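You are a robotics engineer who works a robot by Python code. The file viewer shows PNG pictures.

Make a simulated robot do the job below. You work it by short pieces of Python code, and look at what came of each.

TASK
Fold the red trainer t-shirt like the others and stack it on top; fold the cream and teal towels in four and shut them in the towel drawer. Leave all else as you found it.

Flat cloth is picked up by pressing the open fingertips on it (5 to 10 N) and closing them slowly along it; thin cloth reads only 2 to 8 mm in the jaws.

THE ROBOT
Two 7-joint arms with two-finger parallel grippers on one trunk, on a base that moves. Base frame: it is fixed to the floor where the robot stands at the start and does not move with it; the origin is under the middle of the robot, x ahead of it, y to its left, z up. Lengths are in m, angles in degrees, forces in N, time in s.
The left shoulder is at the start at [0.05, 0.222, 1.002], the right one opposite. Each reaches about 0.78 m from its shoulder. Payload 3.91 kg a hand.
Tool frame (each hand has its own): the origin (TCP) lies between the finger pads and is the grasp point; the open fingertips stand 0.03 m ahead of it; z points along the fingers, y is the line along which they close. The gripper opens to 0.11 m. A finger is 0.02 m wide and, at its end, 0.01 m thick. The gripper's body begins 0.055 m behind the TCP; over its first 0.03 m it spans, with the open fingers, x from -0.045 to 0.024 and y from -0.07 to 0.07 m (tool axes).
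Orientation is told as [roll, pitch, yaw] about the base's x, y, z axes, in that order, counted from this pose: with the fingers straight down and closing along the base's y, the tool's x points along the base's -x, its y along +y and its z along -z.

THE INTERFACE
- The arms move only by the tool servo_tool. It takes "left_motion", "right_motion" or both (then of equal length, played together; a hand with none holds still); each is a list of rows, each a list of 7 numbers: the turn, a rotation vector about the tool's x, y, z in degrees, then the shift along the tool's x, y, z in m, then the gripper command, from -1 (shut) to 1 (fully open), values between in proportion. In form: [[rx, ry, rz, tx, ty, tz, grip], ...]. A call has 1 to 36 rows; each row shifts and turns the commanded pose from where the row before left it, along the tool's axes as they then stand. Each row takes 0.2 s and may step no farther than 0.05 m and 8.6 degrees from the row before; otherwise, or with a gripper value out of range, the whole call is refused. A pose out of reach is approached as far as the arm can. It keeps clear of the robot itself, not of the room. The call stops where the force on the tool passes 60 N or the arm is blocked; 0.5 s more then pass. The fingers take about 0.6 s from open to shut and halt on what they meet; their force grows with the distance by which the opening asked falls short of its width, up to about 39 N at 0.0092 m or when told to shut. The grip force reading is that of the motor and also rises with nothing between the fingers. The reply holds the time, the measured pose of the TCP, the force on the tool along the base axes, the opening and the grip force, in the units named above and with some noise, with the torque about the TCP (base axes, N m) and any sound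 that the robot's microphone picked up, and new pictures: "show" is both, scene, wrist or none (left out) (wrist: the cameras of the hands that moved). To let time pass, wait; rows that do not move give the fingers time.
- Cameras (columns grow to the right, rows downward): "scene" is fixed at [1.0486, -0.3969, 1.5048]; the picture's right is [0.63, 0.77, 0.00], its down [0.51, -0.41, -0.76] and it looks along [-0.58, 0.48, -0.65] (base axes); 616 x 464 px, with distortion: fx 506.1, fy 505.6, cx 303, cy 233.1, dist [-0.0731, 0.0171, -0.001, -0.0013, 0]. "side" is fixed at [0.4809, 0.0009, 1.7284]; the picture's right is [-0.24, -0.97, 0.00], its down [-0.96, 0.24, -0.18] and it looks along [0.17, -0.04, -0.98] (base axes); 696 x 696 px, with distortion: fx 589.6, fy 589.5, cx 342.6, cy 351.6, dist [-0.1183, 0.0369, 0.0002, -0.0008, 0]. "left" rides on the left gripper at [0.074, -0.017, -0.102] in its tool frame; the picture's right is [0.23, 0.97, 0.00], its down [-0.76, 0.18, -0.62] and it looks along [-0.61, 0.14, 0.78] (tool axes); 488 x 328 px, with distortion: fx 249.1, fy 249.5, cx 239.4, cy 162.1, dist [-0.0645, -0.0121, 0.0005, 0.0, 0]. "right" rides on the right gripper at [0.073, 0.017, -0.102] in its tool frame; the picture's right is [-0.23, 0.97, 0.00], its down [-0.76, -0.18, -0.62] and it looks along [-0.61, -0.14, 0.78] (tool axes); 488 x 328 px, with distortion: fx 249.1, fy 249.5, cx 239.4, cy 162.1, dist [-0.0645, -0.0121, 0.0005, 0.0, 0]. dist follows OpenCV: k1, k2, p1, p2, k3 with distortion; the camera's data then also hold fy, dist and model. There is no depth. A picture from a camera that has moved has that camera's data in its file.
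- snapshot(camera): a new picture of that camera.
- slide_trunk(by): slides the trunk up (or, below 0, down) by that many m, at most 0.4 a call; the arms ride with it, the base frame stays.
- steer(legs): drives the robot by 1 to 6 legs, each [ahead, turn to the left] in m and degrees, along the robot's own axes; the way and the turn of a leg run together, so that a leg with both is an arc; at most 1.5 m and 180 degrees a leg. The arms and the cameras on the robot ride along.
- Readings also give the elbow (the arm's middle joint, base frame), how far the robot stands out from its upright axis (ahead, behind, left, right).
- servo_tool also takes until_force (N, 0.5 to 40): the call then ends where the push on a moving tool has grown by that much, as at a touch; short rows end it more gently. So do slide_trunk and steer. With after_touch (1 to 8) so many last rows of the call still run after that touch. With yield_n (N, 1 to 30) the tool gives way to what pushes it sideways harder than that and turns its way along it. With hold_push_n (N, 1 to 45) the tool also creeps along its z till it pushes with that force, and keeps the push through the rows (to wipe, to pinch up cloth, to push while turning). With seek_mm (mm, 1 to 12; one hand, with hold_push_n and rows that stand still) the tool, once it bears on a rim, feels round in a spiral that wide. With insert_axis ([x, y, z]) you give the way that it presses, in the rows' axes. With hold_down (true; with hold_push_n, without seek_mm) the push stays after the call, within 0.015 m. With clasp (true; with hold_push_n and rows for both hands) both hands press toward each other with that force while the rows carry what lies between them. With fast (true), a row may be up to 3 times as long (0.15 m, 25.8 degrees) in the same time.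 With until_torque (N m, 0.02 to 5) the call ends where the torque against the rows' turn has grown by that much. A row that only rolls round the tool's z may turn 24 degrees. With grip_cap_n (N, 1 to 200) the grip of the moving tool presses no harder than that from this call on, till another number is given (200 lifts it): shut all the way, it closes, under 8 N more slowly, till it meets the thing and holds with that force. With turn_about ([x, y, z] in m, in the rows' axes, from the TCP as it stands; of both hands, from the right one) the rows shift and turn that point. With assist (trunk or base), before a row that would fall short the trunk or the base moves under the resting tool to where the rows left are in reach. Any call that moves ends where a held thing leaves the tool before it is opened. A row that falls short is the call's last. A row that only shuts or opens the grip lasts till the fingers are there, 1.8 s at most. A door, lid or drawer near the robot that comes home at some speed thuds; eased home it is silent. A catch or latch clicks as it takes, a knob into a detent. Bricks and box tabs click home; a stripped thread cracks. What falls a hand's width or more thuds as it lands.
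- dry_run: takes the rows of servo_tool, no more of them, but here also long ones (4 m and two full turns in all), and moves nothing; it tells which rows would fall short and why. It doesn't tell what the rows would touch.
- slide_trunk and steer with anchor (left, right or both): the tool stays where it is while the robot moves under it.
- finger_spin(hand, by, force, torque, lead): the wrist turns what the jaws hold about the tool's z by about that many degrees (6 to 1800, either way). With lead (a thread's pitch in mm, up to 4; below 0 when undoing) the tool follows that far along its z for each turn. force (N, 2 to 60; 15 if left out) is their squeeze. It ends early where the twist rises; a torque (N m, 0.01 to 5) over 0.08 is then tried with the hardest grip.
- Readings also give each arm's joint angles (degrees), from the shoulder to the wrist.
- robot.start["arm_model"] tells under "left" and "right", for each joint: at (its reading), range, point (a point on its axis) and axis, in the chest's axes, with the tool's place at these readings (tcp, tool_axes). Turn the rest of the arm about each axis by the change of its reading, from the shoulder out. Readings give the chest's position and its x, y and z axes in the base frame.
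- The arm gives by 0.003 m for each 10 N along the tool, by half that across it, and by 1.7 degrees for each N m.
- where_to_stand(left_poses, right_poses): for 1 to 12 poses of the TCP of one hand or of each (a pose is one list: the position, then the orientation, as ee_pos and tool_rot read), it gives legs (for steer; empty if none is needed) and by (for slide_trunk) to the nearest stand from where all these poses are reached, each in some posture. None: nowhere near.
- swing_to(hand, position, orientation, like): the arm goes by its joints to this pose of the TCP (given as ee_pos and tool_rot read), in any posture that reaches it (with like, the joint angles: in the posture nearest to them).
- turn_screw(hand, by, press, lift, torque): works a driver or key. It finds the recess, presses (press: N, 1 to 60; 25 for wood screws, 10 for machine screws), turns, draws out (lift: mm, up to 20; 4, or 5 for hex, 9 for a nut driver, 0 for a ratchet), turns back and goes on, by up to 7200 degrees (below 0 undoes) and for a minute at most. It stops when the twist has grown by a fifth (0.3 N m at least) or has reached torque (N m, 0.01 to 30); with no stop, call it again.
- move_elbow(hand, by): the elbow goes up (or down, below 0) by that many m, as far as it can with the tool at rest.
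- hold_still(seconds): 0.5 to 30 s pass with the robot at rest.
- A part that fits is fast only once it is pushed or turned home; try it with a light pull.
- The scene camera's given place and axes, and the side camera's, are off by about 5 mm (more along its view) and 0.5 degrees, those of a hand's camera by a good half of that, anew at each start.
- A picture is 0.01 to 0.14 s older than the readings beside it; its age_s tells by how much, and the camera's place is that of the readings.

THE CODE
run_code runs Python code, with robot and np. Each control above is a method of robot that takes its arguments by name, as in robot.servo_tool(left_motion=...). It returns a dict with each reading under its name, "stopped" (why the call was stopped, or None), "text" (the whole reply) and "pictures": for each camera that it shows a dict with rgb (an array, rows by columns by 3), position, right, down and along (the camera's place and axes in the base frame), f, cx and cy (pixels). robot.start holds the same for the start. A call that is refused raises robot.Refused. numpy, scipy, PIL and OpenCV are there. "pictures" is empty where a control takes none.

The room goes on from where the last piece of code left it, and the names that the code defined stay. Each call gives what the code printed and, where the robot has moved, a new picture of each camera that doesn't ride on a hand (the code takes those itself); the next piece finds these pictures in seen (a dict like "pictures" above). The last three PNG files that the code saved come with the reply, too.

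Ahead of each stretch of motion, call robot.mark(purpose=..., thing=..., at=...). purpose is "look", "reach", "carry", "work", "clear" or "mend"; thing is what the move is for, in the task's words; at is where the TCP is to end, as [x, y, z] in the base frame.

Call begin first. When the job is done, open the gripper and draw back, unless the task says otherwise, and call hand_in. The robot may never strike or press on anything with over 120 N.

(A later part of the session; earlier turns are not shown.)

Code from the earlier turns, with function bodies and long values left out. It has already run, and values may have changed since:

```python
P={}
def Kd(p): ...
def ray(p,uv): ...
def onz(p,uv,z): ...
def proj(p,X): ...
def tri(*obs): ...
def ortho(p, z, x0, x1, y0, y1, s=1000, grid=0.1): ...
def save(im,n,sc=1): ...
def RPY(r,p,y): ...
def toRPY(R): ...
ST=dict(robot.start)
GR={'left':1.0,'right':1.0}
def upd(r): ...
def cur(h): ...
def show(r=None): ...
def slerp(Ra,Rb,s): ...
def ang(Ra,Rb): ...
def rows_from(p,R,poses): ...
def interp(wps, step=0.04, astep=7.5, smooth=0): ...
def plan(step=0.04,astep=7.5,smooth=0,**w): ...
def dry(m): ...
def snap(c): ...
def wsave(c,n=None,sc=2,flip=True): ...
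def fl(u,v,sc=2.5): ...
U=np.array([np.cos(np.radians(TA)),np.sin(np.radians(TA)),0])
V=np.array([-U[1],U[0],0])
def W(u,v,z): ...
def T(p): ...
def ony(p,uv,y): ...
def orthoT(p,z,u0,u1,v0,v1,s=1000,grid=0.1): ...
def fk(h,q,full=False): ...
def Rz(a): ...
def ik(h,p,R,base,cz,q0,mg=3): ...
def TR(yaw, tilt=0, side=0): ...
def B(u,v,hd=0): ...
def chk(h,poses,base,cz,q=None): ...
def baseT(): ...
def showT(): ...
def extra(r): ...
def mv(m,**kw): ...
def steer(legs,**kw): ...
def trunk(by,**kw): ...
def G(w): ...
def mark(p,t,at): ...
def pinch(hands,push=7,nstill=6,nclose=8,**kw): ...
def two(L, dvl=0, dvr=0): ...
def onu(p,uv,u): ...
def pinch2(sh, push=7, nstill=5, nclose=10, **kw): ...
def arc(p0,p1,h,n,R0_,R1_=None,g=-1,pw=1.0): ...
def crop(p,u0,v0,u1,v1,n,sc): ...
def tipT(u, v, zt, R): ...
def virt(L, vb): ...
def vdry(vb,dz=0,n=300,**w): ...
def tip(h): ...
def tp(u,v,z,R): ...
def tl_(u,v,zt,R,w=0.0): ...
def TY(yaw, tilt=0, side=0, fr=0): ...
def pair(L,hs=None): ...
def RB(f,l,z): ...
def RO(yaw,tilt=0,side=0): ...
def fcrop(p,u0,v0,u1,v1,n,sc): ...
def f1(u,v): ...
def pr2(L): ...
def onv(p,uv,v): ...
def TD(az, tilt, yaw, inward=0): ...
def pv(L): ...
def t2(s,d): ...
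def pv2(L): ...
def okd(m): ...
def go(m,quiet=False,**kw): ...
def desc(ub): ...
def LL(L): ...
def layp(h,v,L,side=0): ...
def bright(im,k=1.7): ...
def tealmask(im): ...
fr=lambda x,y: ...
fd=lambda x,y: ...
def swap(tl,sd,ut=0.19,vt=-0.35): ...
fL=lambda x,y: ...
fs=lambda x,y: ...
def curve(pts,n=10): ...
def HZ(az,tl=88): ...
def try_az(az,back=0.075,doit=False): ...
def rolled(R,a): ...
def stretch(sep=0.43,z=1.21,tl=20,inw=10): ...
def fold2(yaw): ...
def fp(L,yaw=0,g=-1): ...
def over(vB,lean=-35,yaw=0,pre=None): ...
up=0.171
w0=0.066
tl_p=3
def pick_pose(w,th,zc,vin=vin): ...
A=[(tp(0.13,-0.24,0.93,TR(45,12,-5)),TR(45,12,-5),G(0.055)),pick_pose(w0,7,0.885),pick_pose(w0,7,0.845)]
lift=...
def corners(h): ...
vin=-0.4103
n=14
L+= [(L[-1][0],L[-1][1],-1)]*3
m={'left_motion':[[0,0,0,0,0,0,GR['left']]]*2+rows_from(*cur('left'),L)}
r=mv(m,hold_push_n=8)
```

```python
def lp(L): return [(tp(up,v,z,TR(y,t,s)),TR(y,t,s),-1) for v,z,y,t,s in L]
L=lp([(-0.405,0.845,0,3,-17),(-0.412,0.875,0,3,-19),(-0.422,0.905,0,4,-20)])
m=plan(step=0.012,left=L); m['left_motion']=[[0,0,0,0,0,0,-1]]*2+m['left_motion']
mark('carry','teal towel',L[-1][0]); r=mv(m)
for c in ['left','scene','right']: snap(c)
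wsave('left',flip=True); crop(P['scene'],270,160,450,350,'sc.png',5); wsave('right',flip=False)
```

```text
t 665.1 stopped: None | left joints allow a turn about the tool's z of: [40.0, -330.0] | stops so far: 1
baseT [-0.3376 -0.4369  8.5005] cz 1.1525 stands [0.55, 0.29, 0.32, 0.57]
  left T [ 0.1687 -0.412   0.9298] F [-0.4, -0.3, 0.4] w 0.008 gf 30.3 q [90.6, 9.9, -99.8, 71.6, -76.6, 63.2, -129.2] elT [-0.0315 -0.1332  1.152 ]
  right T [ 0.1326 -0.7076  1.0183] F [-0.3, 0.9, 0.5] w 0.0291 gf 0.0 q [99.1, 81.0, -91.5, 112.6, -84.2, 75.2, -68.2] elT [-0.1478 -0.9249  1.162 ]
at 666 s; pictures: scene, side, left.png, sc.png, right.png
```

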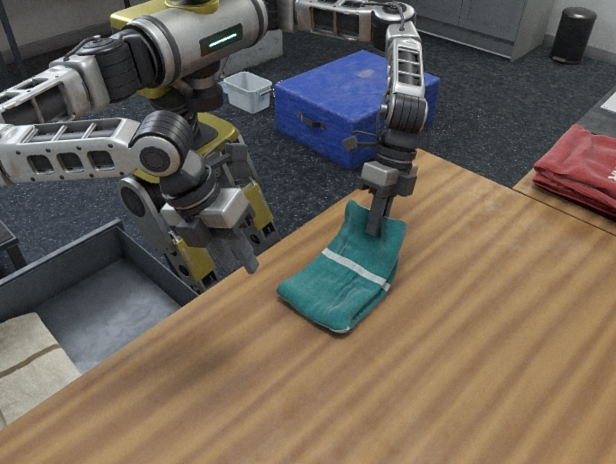

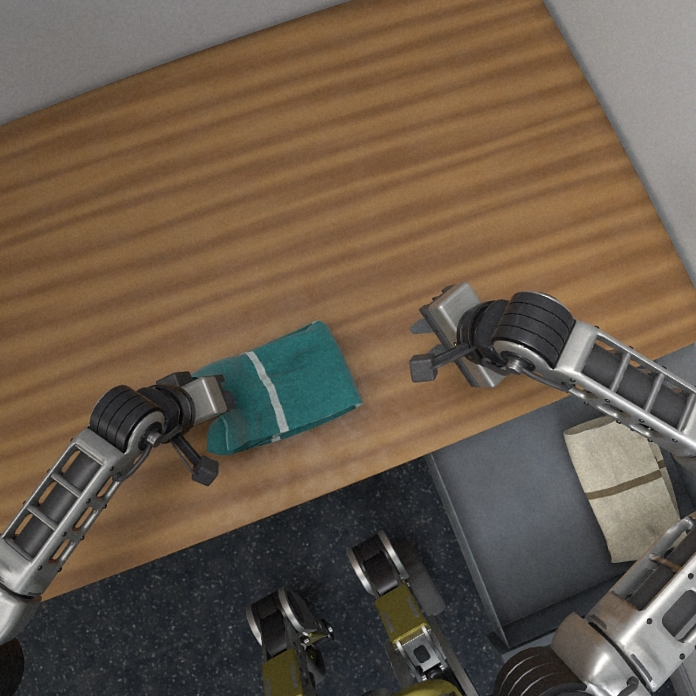

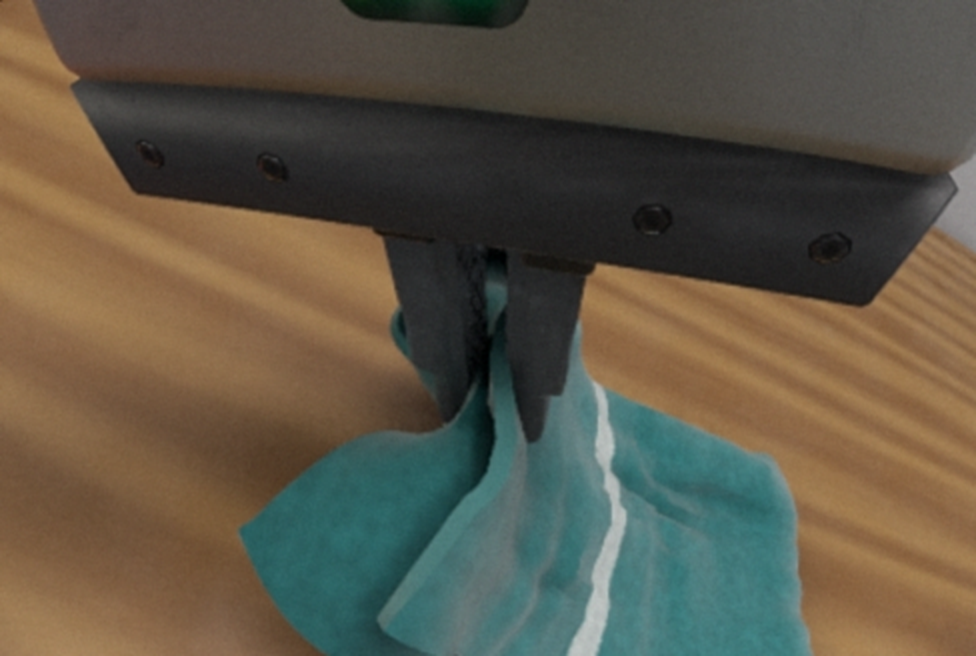

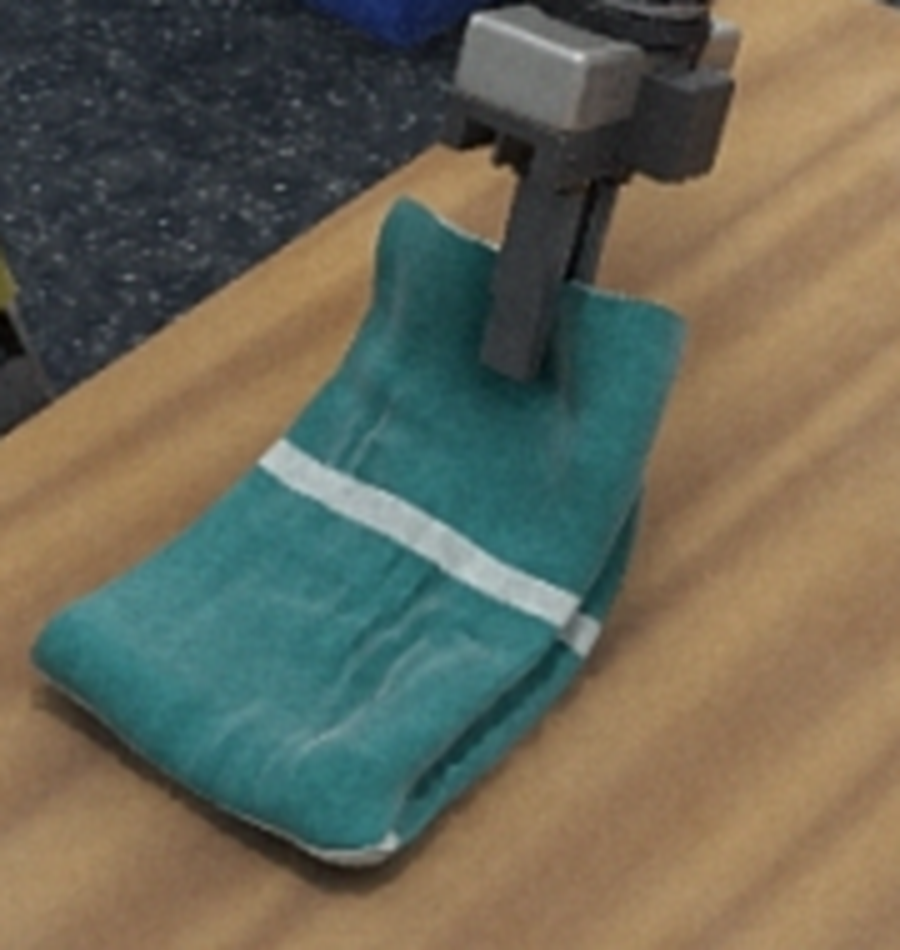

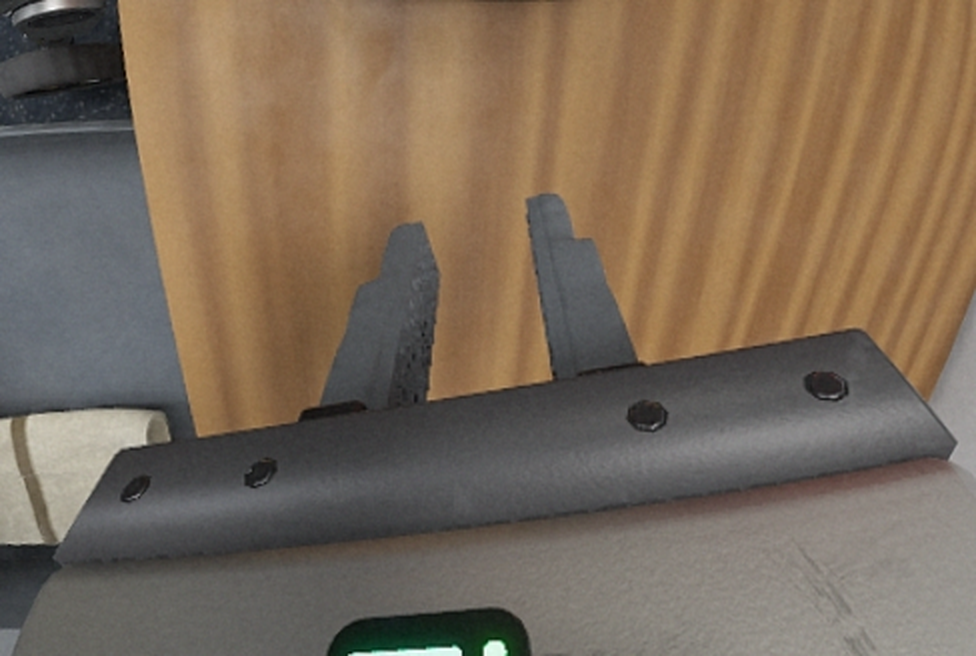

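```python
L=lp([(-0.44,0.96,0,6,-18),(-0.465,1.02,0,9,-13),(-0.47,1.065,8,12,-7)])
hd=baseT()[2]
Rc=Rz(hd+37.5)@TR(90,22)
R1=slerp(L[-1][1],Rc,0.5)
L+=[(tp(0.195,-0.42,1.095,R1),R1,-1),(RB(0.565,0.01,1.10)-0.03*Rc[:,2],Rc,-1)]
m=plan(step=0.02,astep=7,smooth=1,left=L); print(len(m['left_motion']))
if okd(m):
    mark('carry','teal towel',L[-1][0]); r=mv(m)
    for c in ['left','scene']: snap(c)
    wsave('left',flip=True); crop(P['scene'],330,30,540,270,'sc.png',4)
else: dry(m)
```

```text
29
t 672.1 stopped: None | left joints allow a turn about the tool's z of: [170.0, -180.0] | stops so far: 1
baseT [-0.3376 -0.4369  8.5005] cz 1.151 stands [0.6, 0.29, 0.29, 0.57]
  left T [ 0.2116 -0.3503  1.1278] F [-3.0, -3.5, -2.1] w 0.0072 gf 26.8 q [120.5, -4.9, -113.4, 53.7, -72.7, 89.1, -0.2] elT [-0.0584 -0.2135  1.294 ]
  right T [ 0.1327 -0.7075  1.0179] F [-0.9, 1.0, 0.0] w 0.0291 gf 0.1 q [99.2, 80.9, -91.4, 112.5, -84.1, 75.3, -68.2] elT [-0.1478 -0.9249  1.161 ]
at 673 s; pictures: scene, side, left.png, sc.png
```

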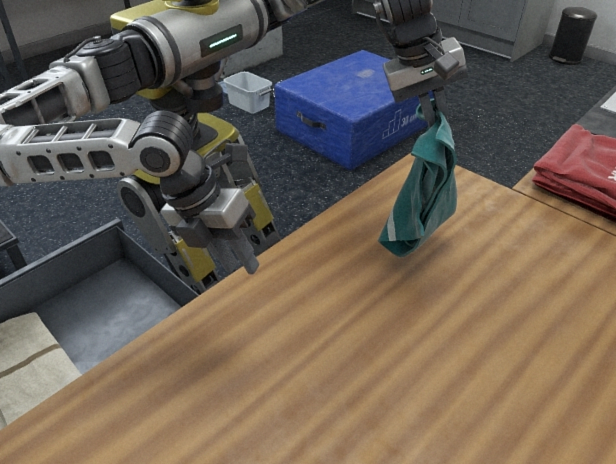

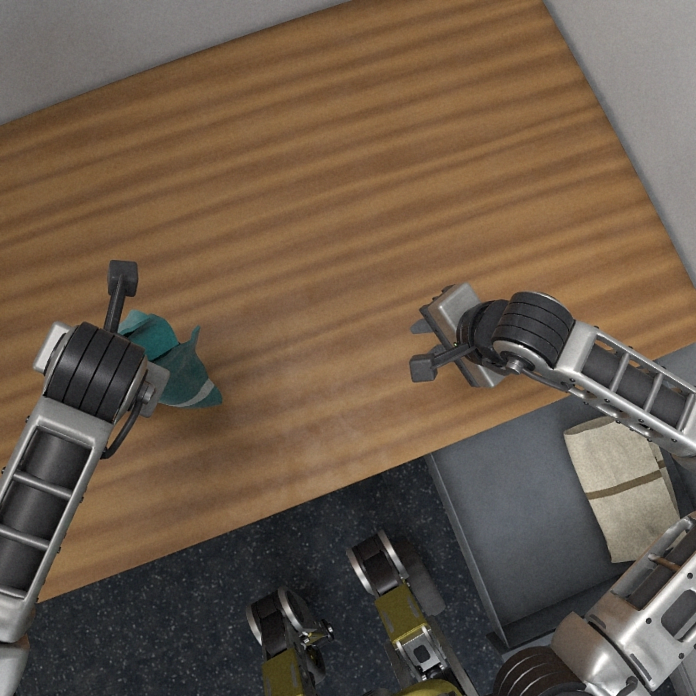

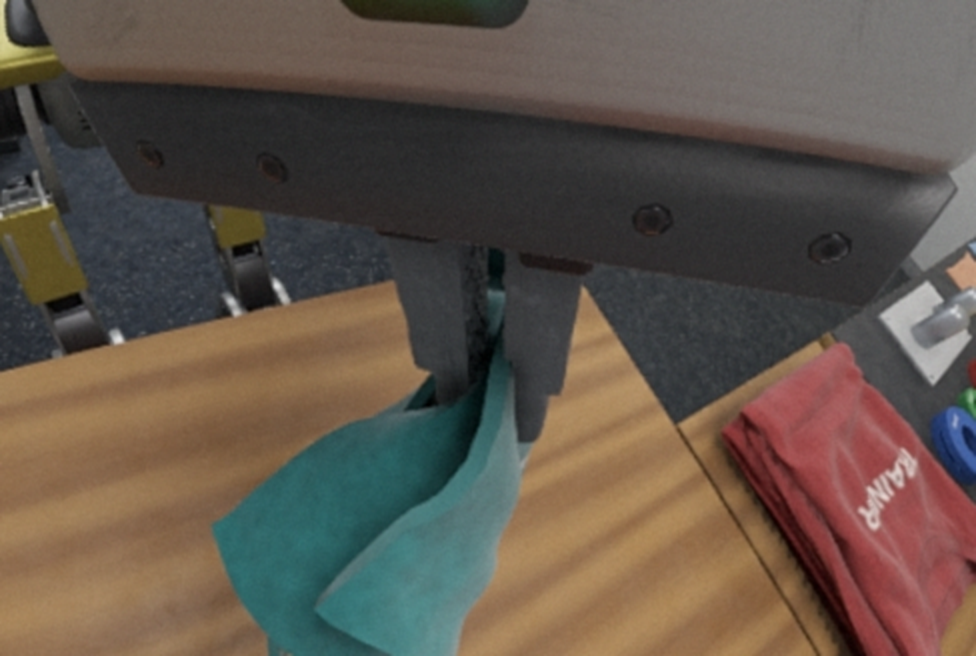

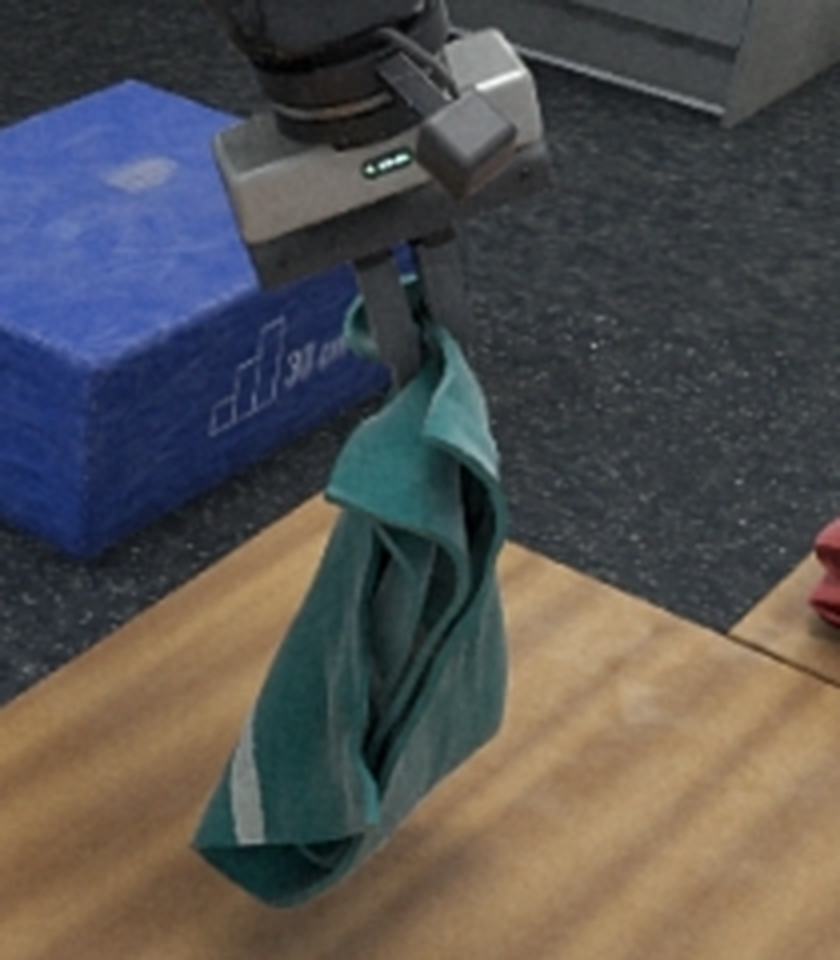

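```python
upd(robot.hold_still(seconds=3))
for c in ['left','scene','side']: snap(c)
print(ST['left_width'],ST['left_grasp_force'])
save(bright(np.ascontiguousarray(P['scene']['rgb'][85:265,360:480])),'sc.png',5.5); save(bright(np.ascontiguousarray(P['side']['rgb'][290:420,100:240])),'sd.png',6.5)
```

```text
0.0072 27.0
at 677 s; pictures: scene, side, sc.png, sd.png
```

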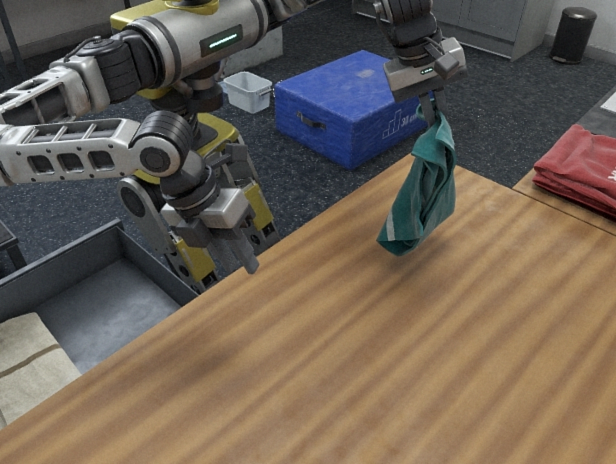

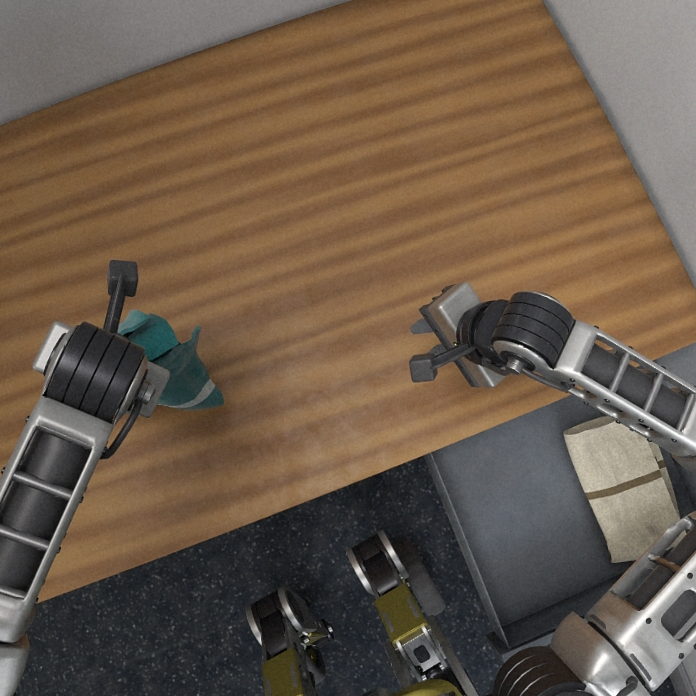

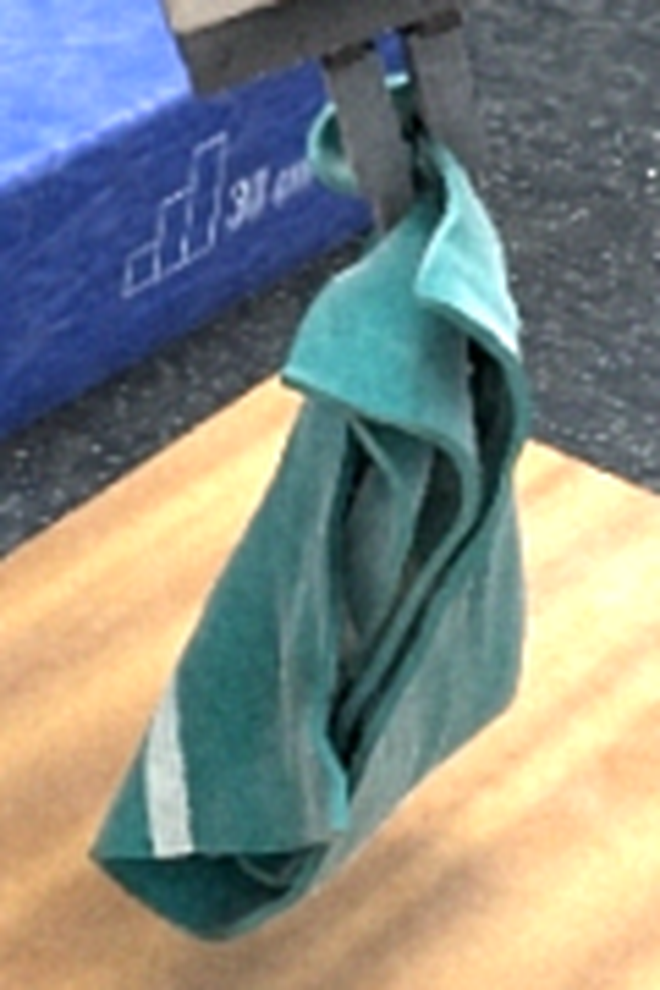

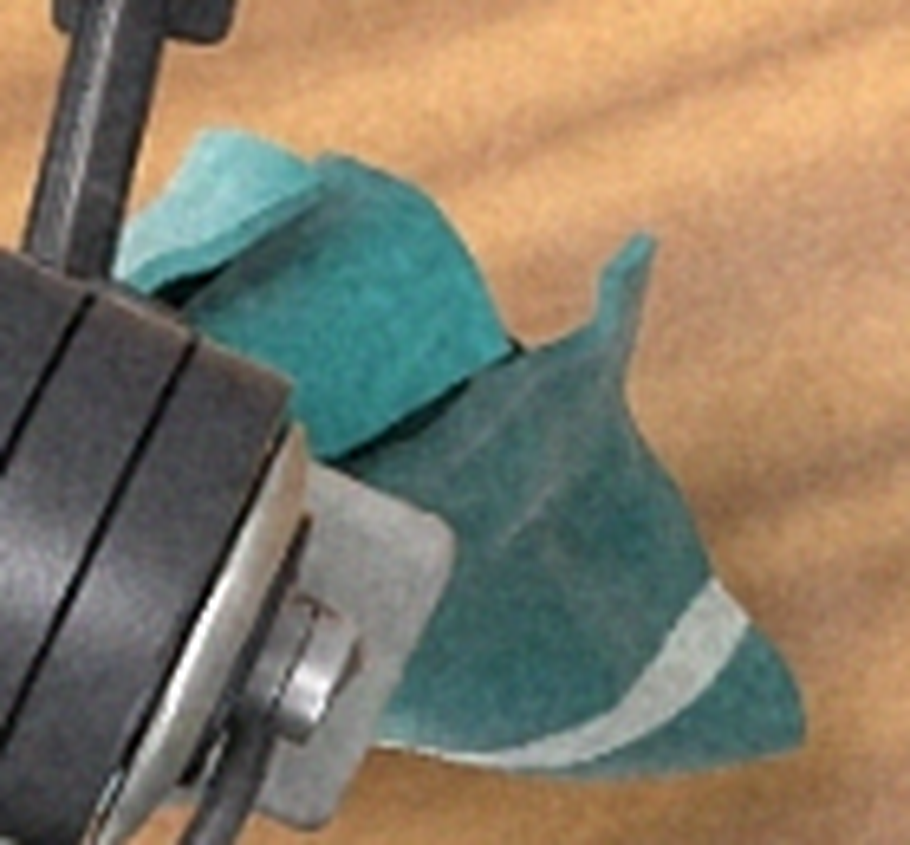

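```python
fs=lambda x,y:(x/5.5+359.5,y/5.5+84.5); fd=lambda x,y:(x/6.5+99.5,y/6.5+289.5)
p,R=cur('left'); t=tip('left'); print('tip',T(t))
pts={}
for n,a,b in [('c1',(340,828),(648,238)),('stripe',(175,855),(730,600)),('bend',(92,853),(803,740)),('c3',(283,378),(515,345)),('c4',(418,297),(322,180)),('edge1',(322,730),(600,300))]:
    X,e=tri((P['scene'],fs(*a)),(P['side'],fd(*b))); pts[n]=X; print(n,T(X),e,'tool(from tip)',R.T@(X-t))
```

```text
tip [ 0.2195 -0.3424  1.1001]
c1 [ 0.2726 -0.4334  0.965 ] [0.0004, 0.0004] tool(from tip) [0.1008 0.077  0.1152]
stripe [ 0.2078 -0.4152  0.9028] [0.0006, 0.0006] tool(from tip) [0.0413 0.1299 0.1606]
bend [ 0.1764 -0.417   0.8854] [0.0, 0.0] tool(from tip) [0.0199 0.1579 0.1679]
c3 [ 0.2245 -0.426   1.0962] [0.0002, 0.0002] tool(from tip) [ 0.0618  0.0539 -0.0172]
c4 [ 0.2531 -0.4109  1.1273] [0.0001, 0.0001] tool(from tip) [ 0.0719  0.0138 -0.0345]
edge1 [ 0.2566 -0.4244  0.9883] [0.001, 0.001] tool(from tip) [0.0832 0.0725 0.0917]
at 677 s; pictures: none, as the robot has not moved
```

```python
phi=-45
R0L=cur('left')[1]; t0=tip('left'); t1=W(0.20,-0.40,1.13)
dpsi=phi-(baseT()[2]+37.5)
cpred=t1+Rz(dpsi)@(pts['c1']-t0); print(T(cpred),dpsi)
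az=64; Rr=HZ(az,88); so=cpred-0.095*Rr[:,2]+[0,0,0.005]
pr,Rr0=cur('right')
ss=[0.12,0.4,0.7,0.92,1.0]
Ll=[(t0+(t1-t0)*s-0.03*(Rz(dpsi*s)@R0L)[:,2],Rz(dpsi*s)@R0L,-1) for s in ss]
Lr=[(pr+(so-pr)*s**1.5,slerp(Rr0,Rr,s),G(0.03+0.02*s)) for s in ss]
m=plan(step=0.03,astep=6,left=Ll,right=Lr); print(len(m['left_motion']))
if okd(m):
    mark('mend','teal towel',so); r=mv(m)
    upd(robot.hold_still(seconds=3))
    for c in ['right','scene','side']: snap(c)
    wsave('right',flip=False); save(bright(np.ascontiguousarray(P['scene']['rgb'][70:260,280:470])),'sc.png',5)
else: dry(m)
```

```text
[ 0.1081 -0.4515  0.9949] -91.00052106989213
18
t 681.6 stopped: None | left joints allow a turn about the tool's z of: [80.0, -280.0] | right joints allow a turn about the tool's z of: [350.0, 0.0] | stops so far: 1
baseT [-0.3376 -0.4369  8.5005] cz 1.1512 stands [0.57, 0.29, 0.32, 0.58]
  left T [ 0.1928 -0.3918  1.1579] F [-1.0, -0.7, -0.7] w 0.0072 gf 27.2 q [114.8, 9.3, -93.8, 65.2, -68.8, 78.2, -85.9] elT [-0.0565 -0.1402  1.275 ]
  right T [ 0.0668 -0.5364  1.003 ] F [-1.3, -0.3, -1.0] w 0.0502 gf 0.0 q [61.3, 82.6, -93.5, 130.2, 56.6, 19.5, -172.0] elT [-0.1624 -0.9291  1.122 ]
at 685 s; pictures: scene, side, right.png, sc.png
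```

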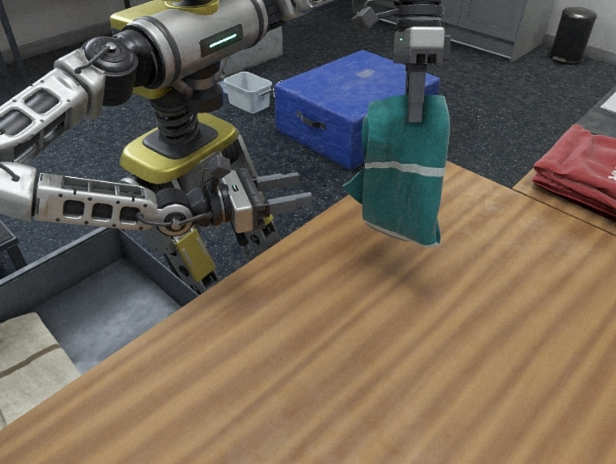

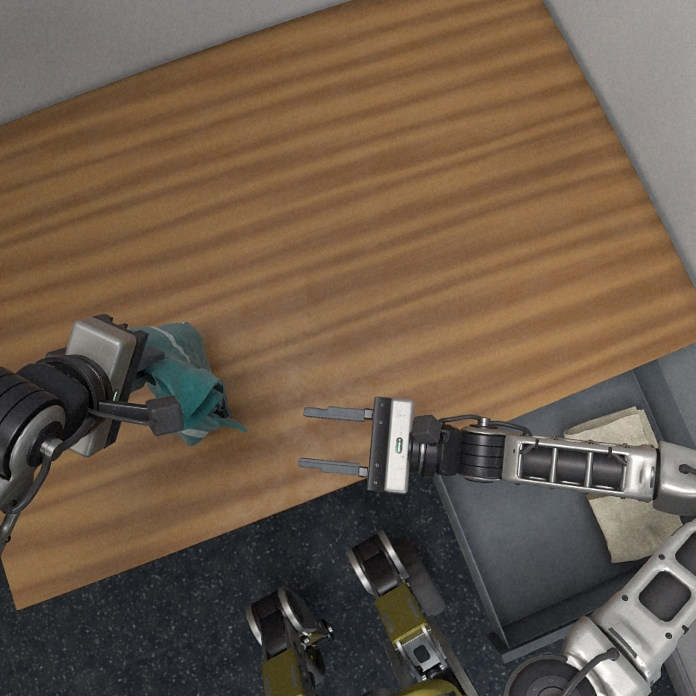

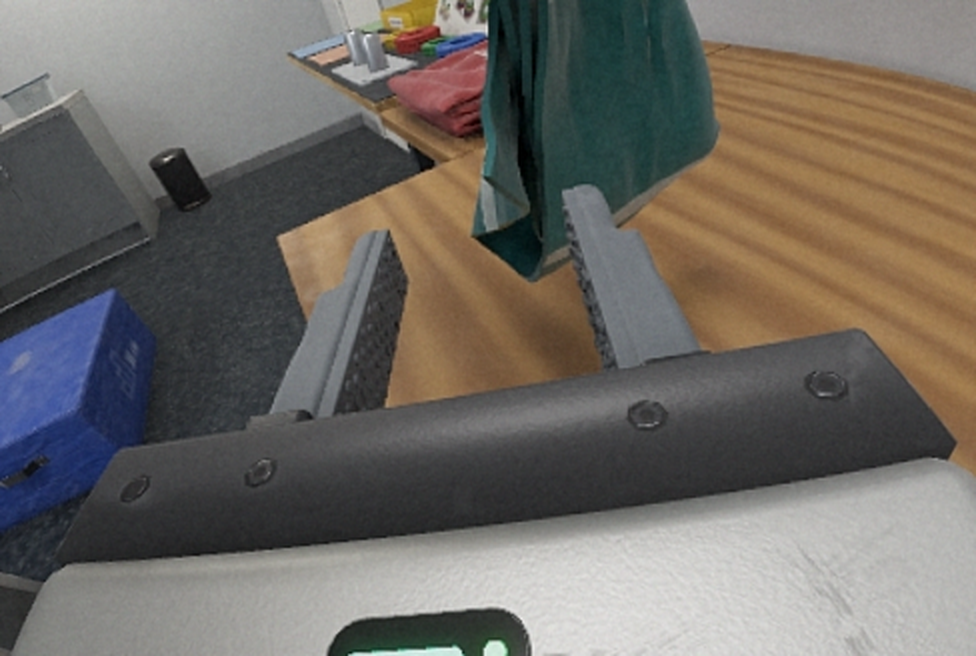

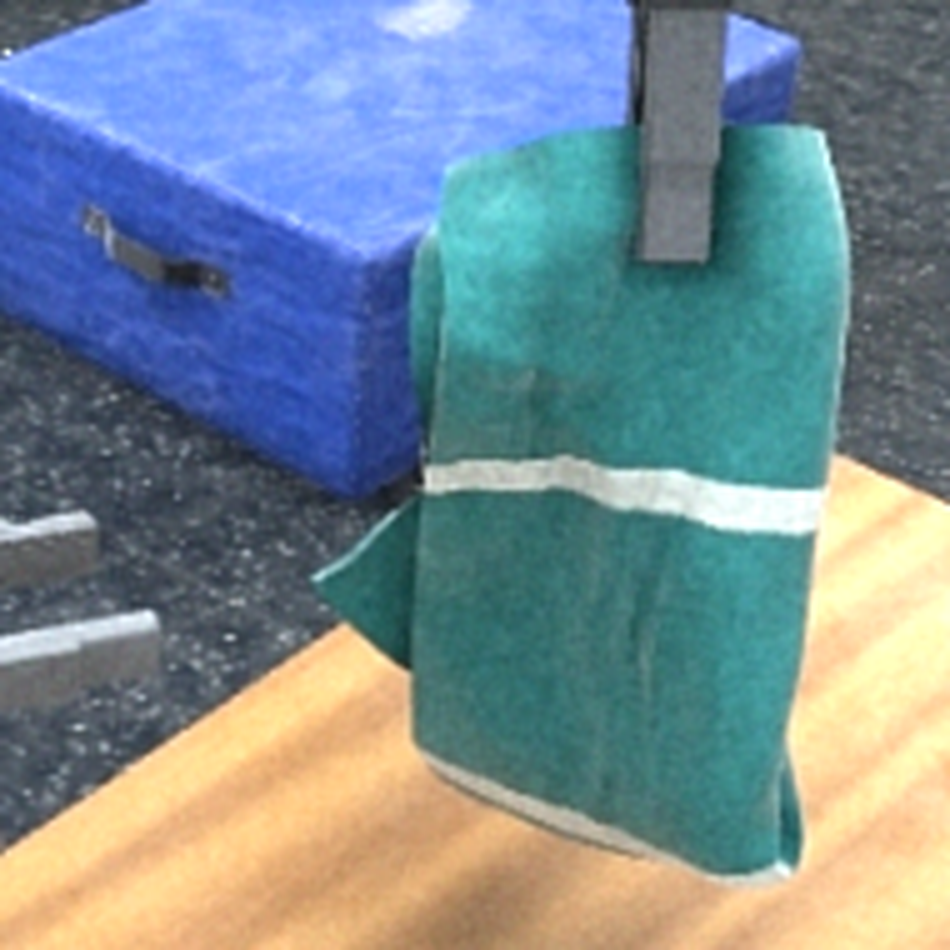

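```python
C,e=tri((P['scene'],(313/5+279.5,580/5+69.5)),(P['side'],(247,431))); print(T(C),e,proj(P['right'],C)*2)
save(bright(np.ascontiguousarray(P['side']['rgb'][360:470,160:290])),'sd.png',7); save(bright(np.ascontiguousarray(P['right']['rgb'][40:150,200:310])),'r.png',8)
Rg=HZ(68,86); goal=C+0.002*Rg[:,2]
E=Rz(phi); 
def LF(a,b,z,org):  # a along lay direction (toward fold end), b to the left of it
    return org+E@(a*U+b*V)+np.array([0,0,z])
org=np.array([*tip('left')[:2],0])
def both(a,z,tl,ra,rb,rz,rtl,rs,gl=-1,gr=-1):
    A=E@TR(90,tl); Bq=E@TR(-90,rtl,rs)
    return (LF(a,0,z,org)-0.03*A[:,2],A,gl),(LF(a+ra,rb,z+rz,org)-0.03*Bq[:,2],Bq,gr)
seq=[both(0,1.13,22,-0.075,-0.06,-0.07,10,75),both(0,1.13,22,-0.06,-0.05,-0.015,15,62),both(0,1.13,22,-0.03,-0.047,-0.005,22,58),
     both(0.02,1.04,28,-0.03,-0.047,-0.008,26,58),both(-0.04,0.97,32,-0.03,-0.047,-0.01,28,58),both(-0.11,0.90,32,-0.028,-0.047,-0.01,28,58),both(-0.15,0.858,30,-0.025,-0.047,-0.008,25,55)]
m=plan(step=0.05,astep=10,left=[(*cur('left'),-1)]+[s[0] for s in seq],right=[(goal,Rg,G(0.045))]+[s[1] for s in seq]); print(len(m['left_motion'])); dry(m)
print([np.round(T(s[1][0]),3) for s in seq])
```

```text
[ 0.116  -0.4513  0.9956] [0.0003, 0.0003] [495.2466 168.0996]
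18
every row is in reach
[array([ 0.081, -0.406,  1.068]), array([ 0.099, -0.406,  1.129]), array([ 0.122, -0.421,  1.14 ]), array([ 0.135, -0.433,  1.046]), array([ 0.092, -0.39 ,  0.974]), array([ 0.044, -0.342,  0.904]), array([ 0.019, -0.316,  0.866])]
at 685 s; pictures: scene, side, sd.png, r.png
```

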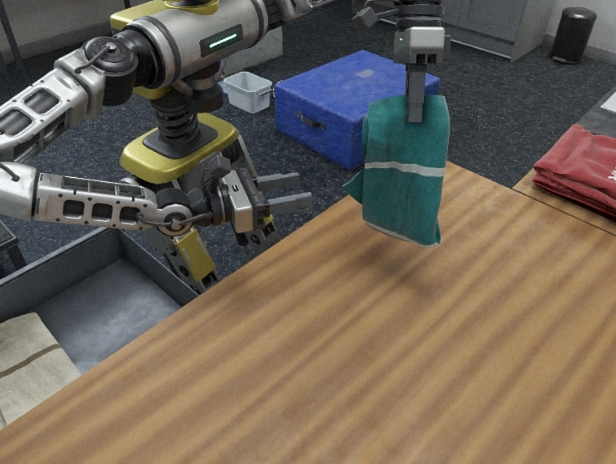

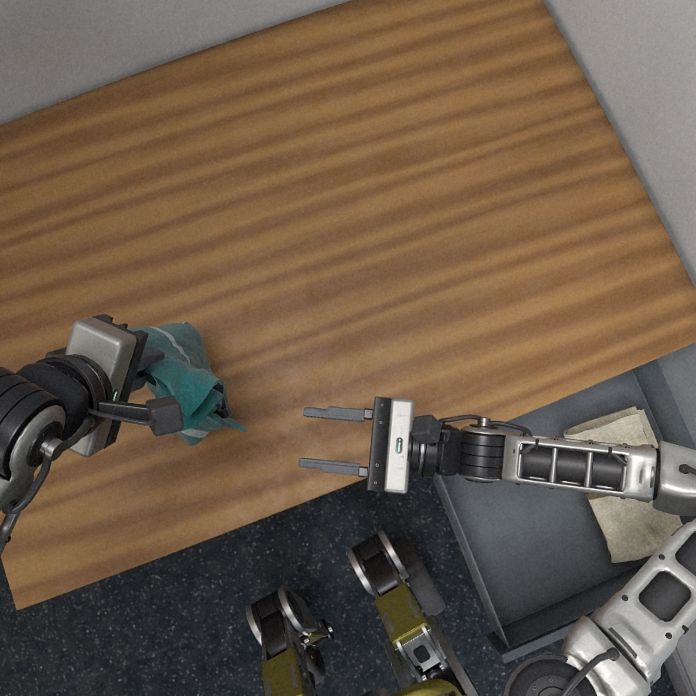

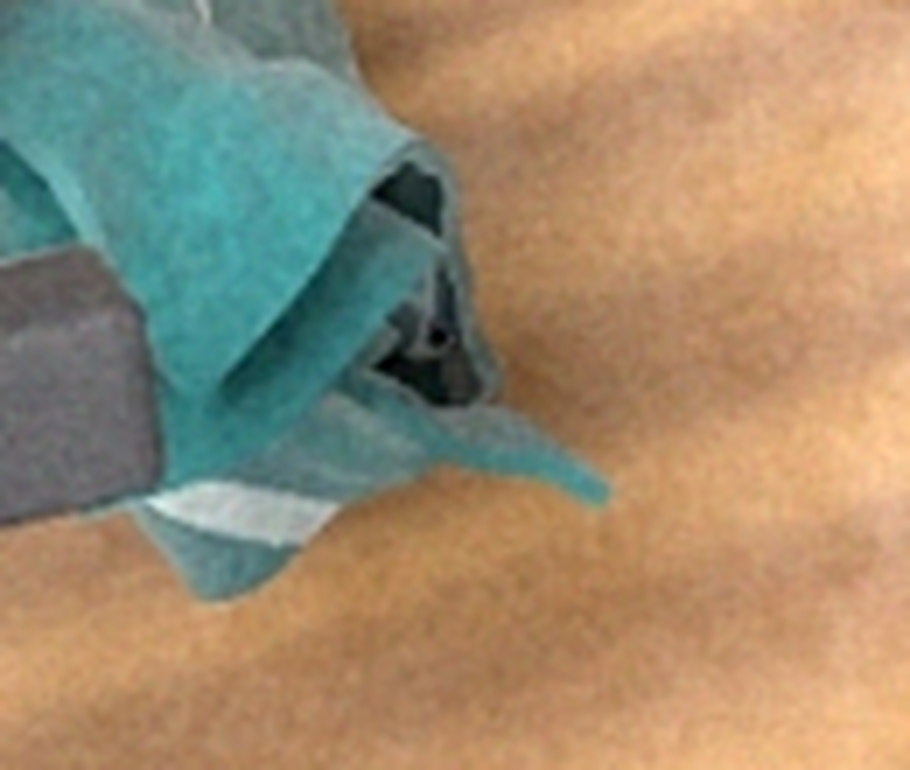

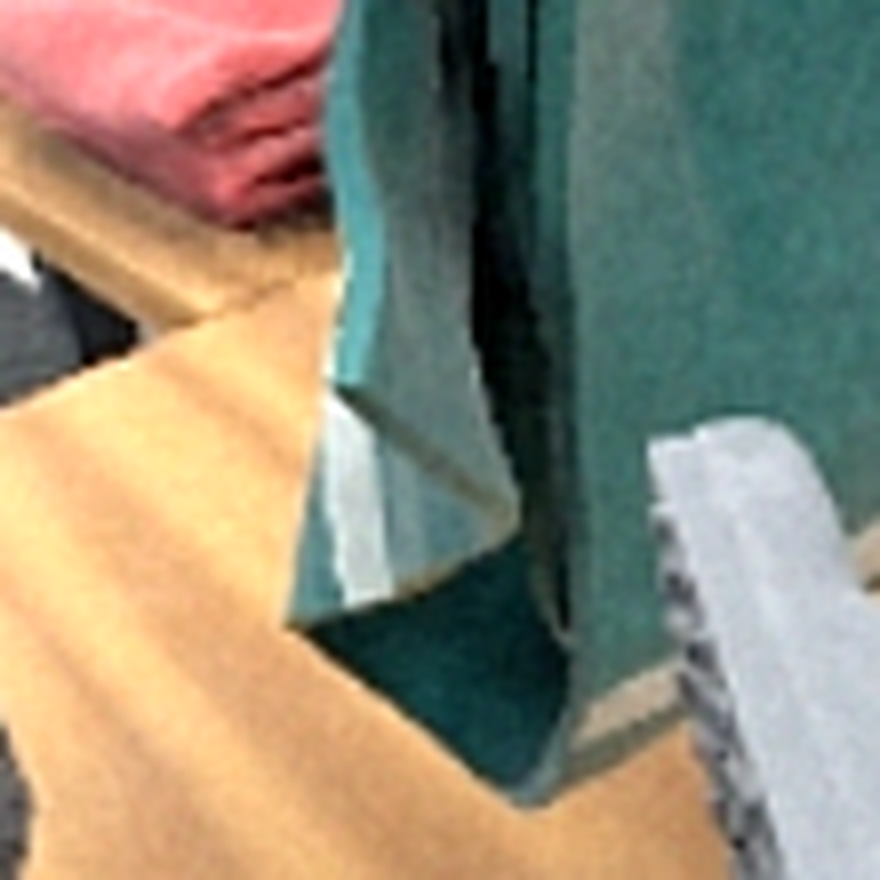

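```python
C,e=tri((P['scene'],(313/5+279.5,580/5+69.5)),(P['side'],(246.3,430.3)),(P['right'],(242.6,87.6))); print(T(C),e)
Rg=HZ(60,86); goal=C-0.003*Rg[:,2]+0.002*(-Rg[:,1]*0)
m=plan(step=0.02,right=[(goal-0.04*Rg[:,2],Rg,G(0.04)),(goal,Rg,G(0.036))])
if okd(m):
    mark('mend','teal towel',goal); r=mv(m)
    for c in ['right','scene','side']: snap(c)
    wsave('right',flip=False); save(bright(np.ascontiguousarray(P['scene']['rgb'][120:240,290:410])),'sc.png',7); save(bright(np.ascontiguousarray(P['side']['rgb'][370:480,170:300])),'sd.png',7)
else: dry(m)
```

```text
[ 0.1145 -0.4495  0.9936] [0.0003, 0.003, 0.0028]
t 686.5 stopped: None | right joints allow a turn about the tool's z of: [300.0, -130.0] | stops so far: 1
baseT [-0.3376 -0.4369  8.5005] cz 1.1519 stands [0.57, 0.29, 0.32, 0.53]
  left T [ 0.1927 -0.3918  1.158 ] F [-0.9, -1.0, -0.5] w 0.0072 gf 26.6 q [114.8, 9.3, -93.9, 65.3, -68.8, 78.1, -85.8] elT [-0.0565 -0.1402  1.275 ]
  right T [ 0.1127 -0.4515  0.9936] F [-0.8, 0.2, -0.1] w 0.0361 gf 0.1 q [26.6, 54.5, -47.9, 123.7, 39.6, -9.3, -164.2] elT [-0.1273 -0.8649  0.992 ]
at 687 s; pictures: scene, side, right.png, sc.png, sd.png
```

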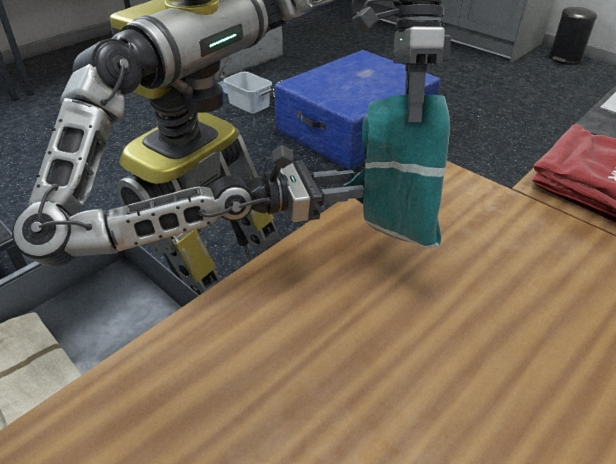

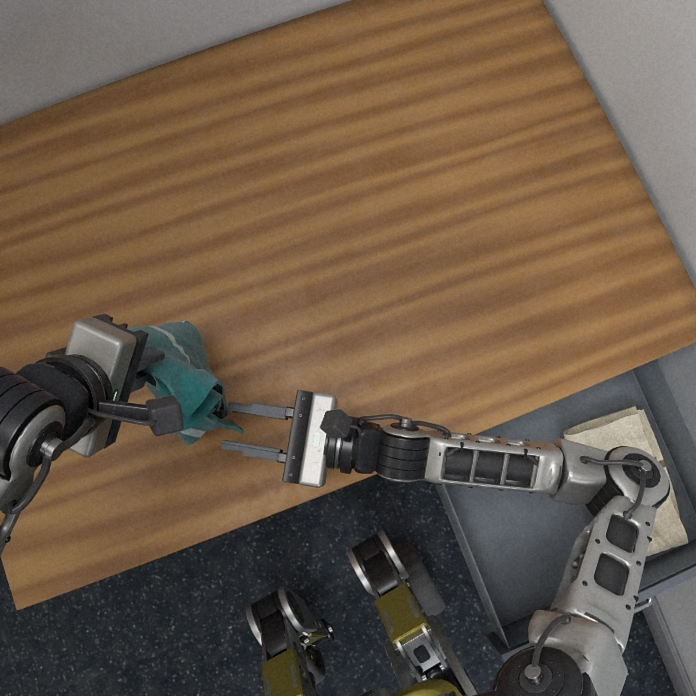

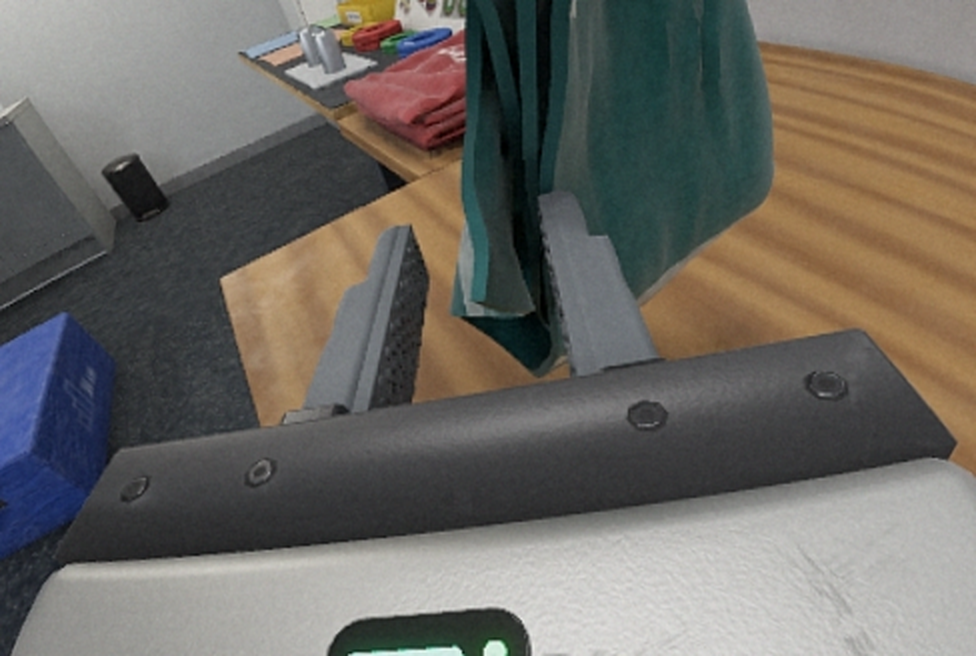

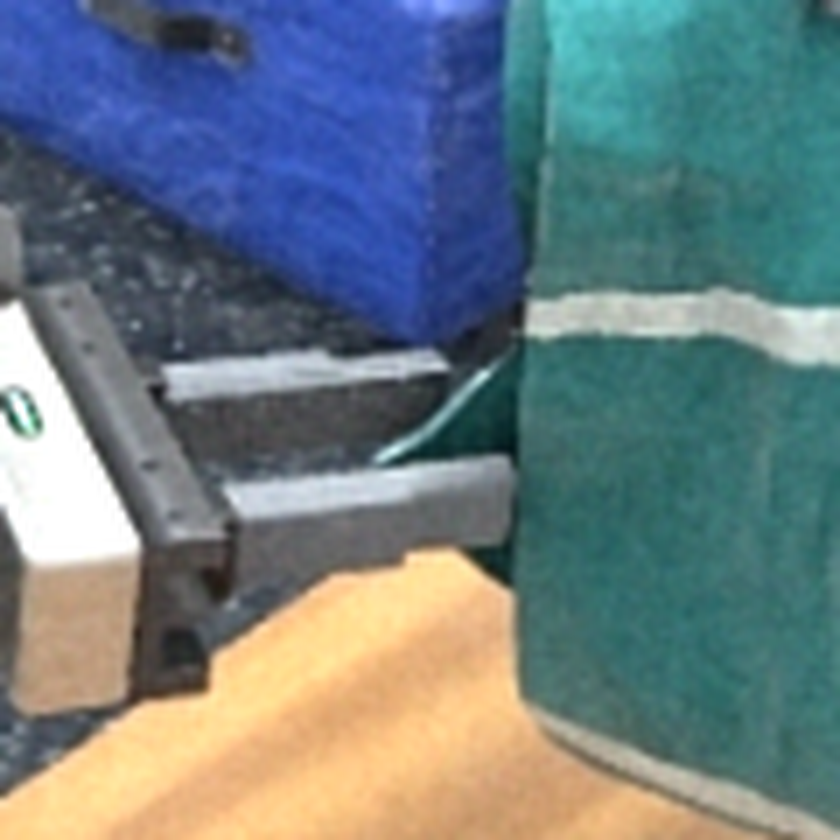

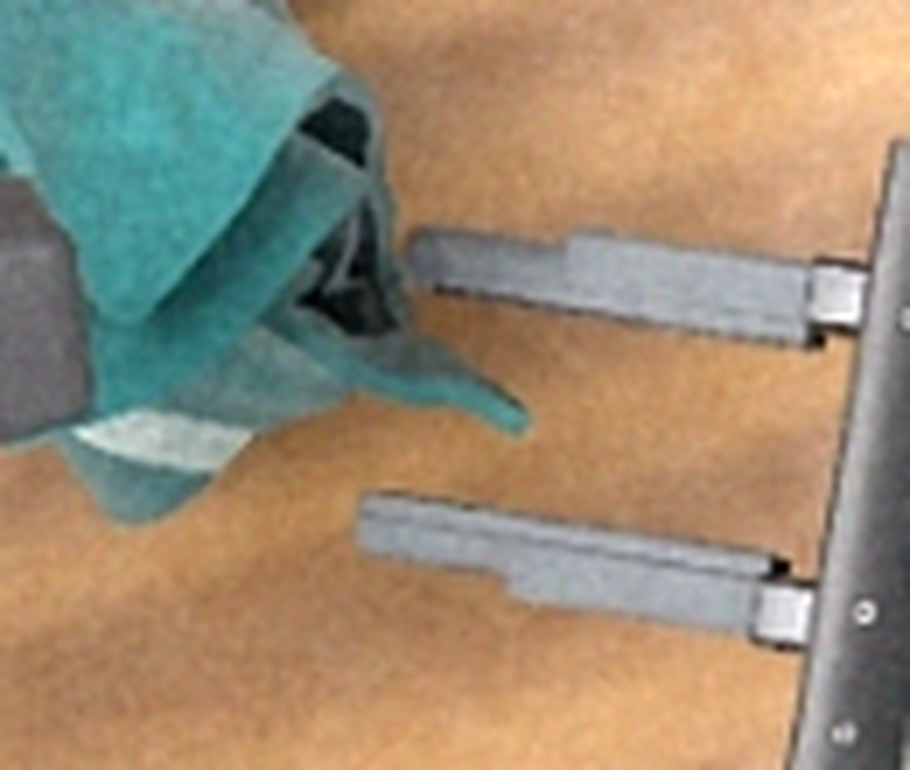

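```python
r=mv({'right_motion':[[0,0,0,0,0,0,-1]]*3})
if 0.0015<ST['right_width']<0.0045:
    p_,R_=cur('right'); 
    L=[(p_-0.012*R_[:,2]+[0,0,0.012]-0.008*(E@U),R_,-1)]+[s[1] for s in seq[:2]]
    m=plan(step=0.015,astep=5,smooth=1,right=L)
    if okd(m):
        mark('mend','teal towel',L[-1][0]); r=mv(m)
    else: dry(m)
for c in ['right','left','scene','side']: snap(c)
wsave('right',flip=False); wsave('left',flip=True); save(bright(np.ascontiguousarray(P['scene']['rgb'][40:260,280:480])),'sc.png',4.4)
```

```text
t 688.3 stopped: None | right joints allow a turn about the tool's z of: [300.0, -130.0] | stops so far: 1
baseT [-0.3376 -0.4369  8.5005] cz 1.1519 stands [0.57, 0.29, 0.32, 0.53]
  left T [ 0.1928 -0.3918  1.158 ] F [-0.8, -1.0, -0.4] w 0.0072 gf 26.6 q [114.8, 9.3, -93.9, 65.3, -68.8, 78.1, -85.8] elT [-0.0565 -0.1402  1.275 ]
  right T [ 0.1127 -0.4516  0.9938] F [-0.8, 0.3, 0.0] w 0.0029 gf 38.8 q [26.6, 54.5, -47.9, 123.7, 39.7, -9.2, -164.3] elT [-0.1273 -0.8649  0.993 ]
t 691.6 stopped: None | right joints allow a turn about the tool's z of: [120.0, -130.0] | stops so far: 1
baseT [-0.3376 -0.4369  8.5005] cz 1.1514 stands [0.57, 0.29, 0.31, 0.36]
  left T [ 0.193  -0.3918  1.1576] F [-1.9, -0.7, 0.4] w 0.0072 gf 27.0 q [114.7, 9.2, -93.8, 65.1, -68.7, 78.3, -86.2] elT [-0.0565 -0.1402  1.274 ]
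  right T [ 0.0999 -0.4053  1.1292] F [-1.1, 0.6, 0.2] w 0.0027 gf 39.2 q [57.8, 16.0, -44.1, 133.1, 21.3, -105.1, -142.1] elT [ 0.0055 -0.6777  1.009 ]
at 692 s; pictures: scene, side, right.png, left.png, sc.png
```

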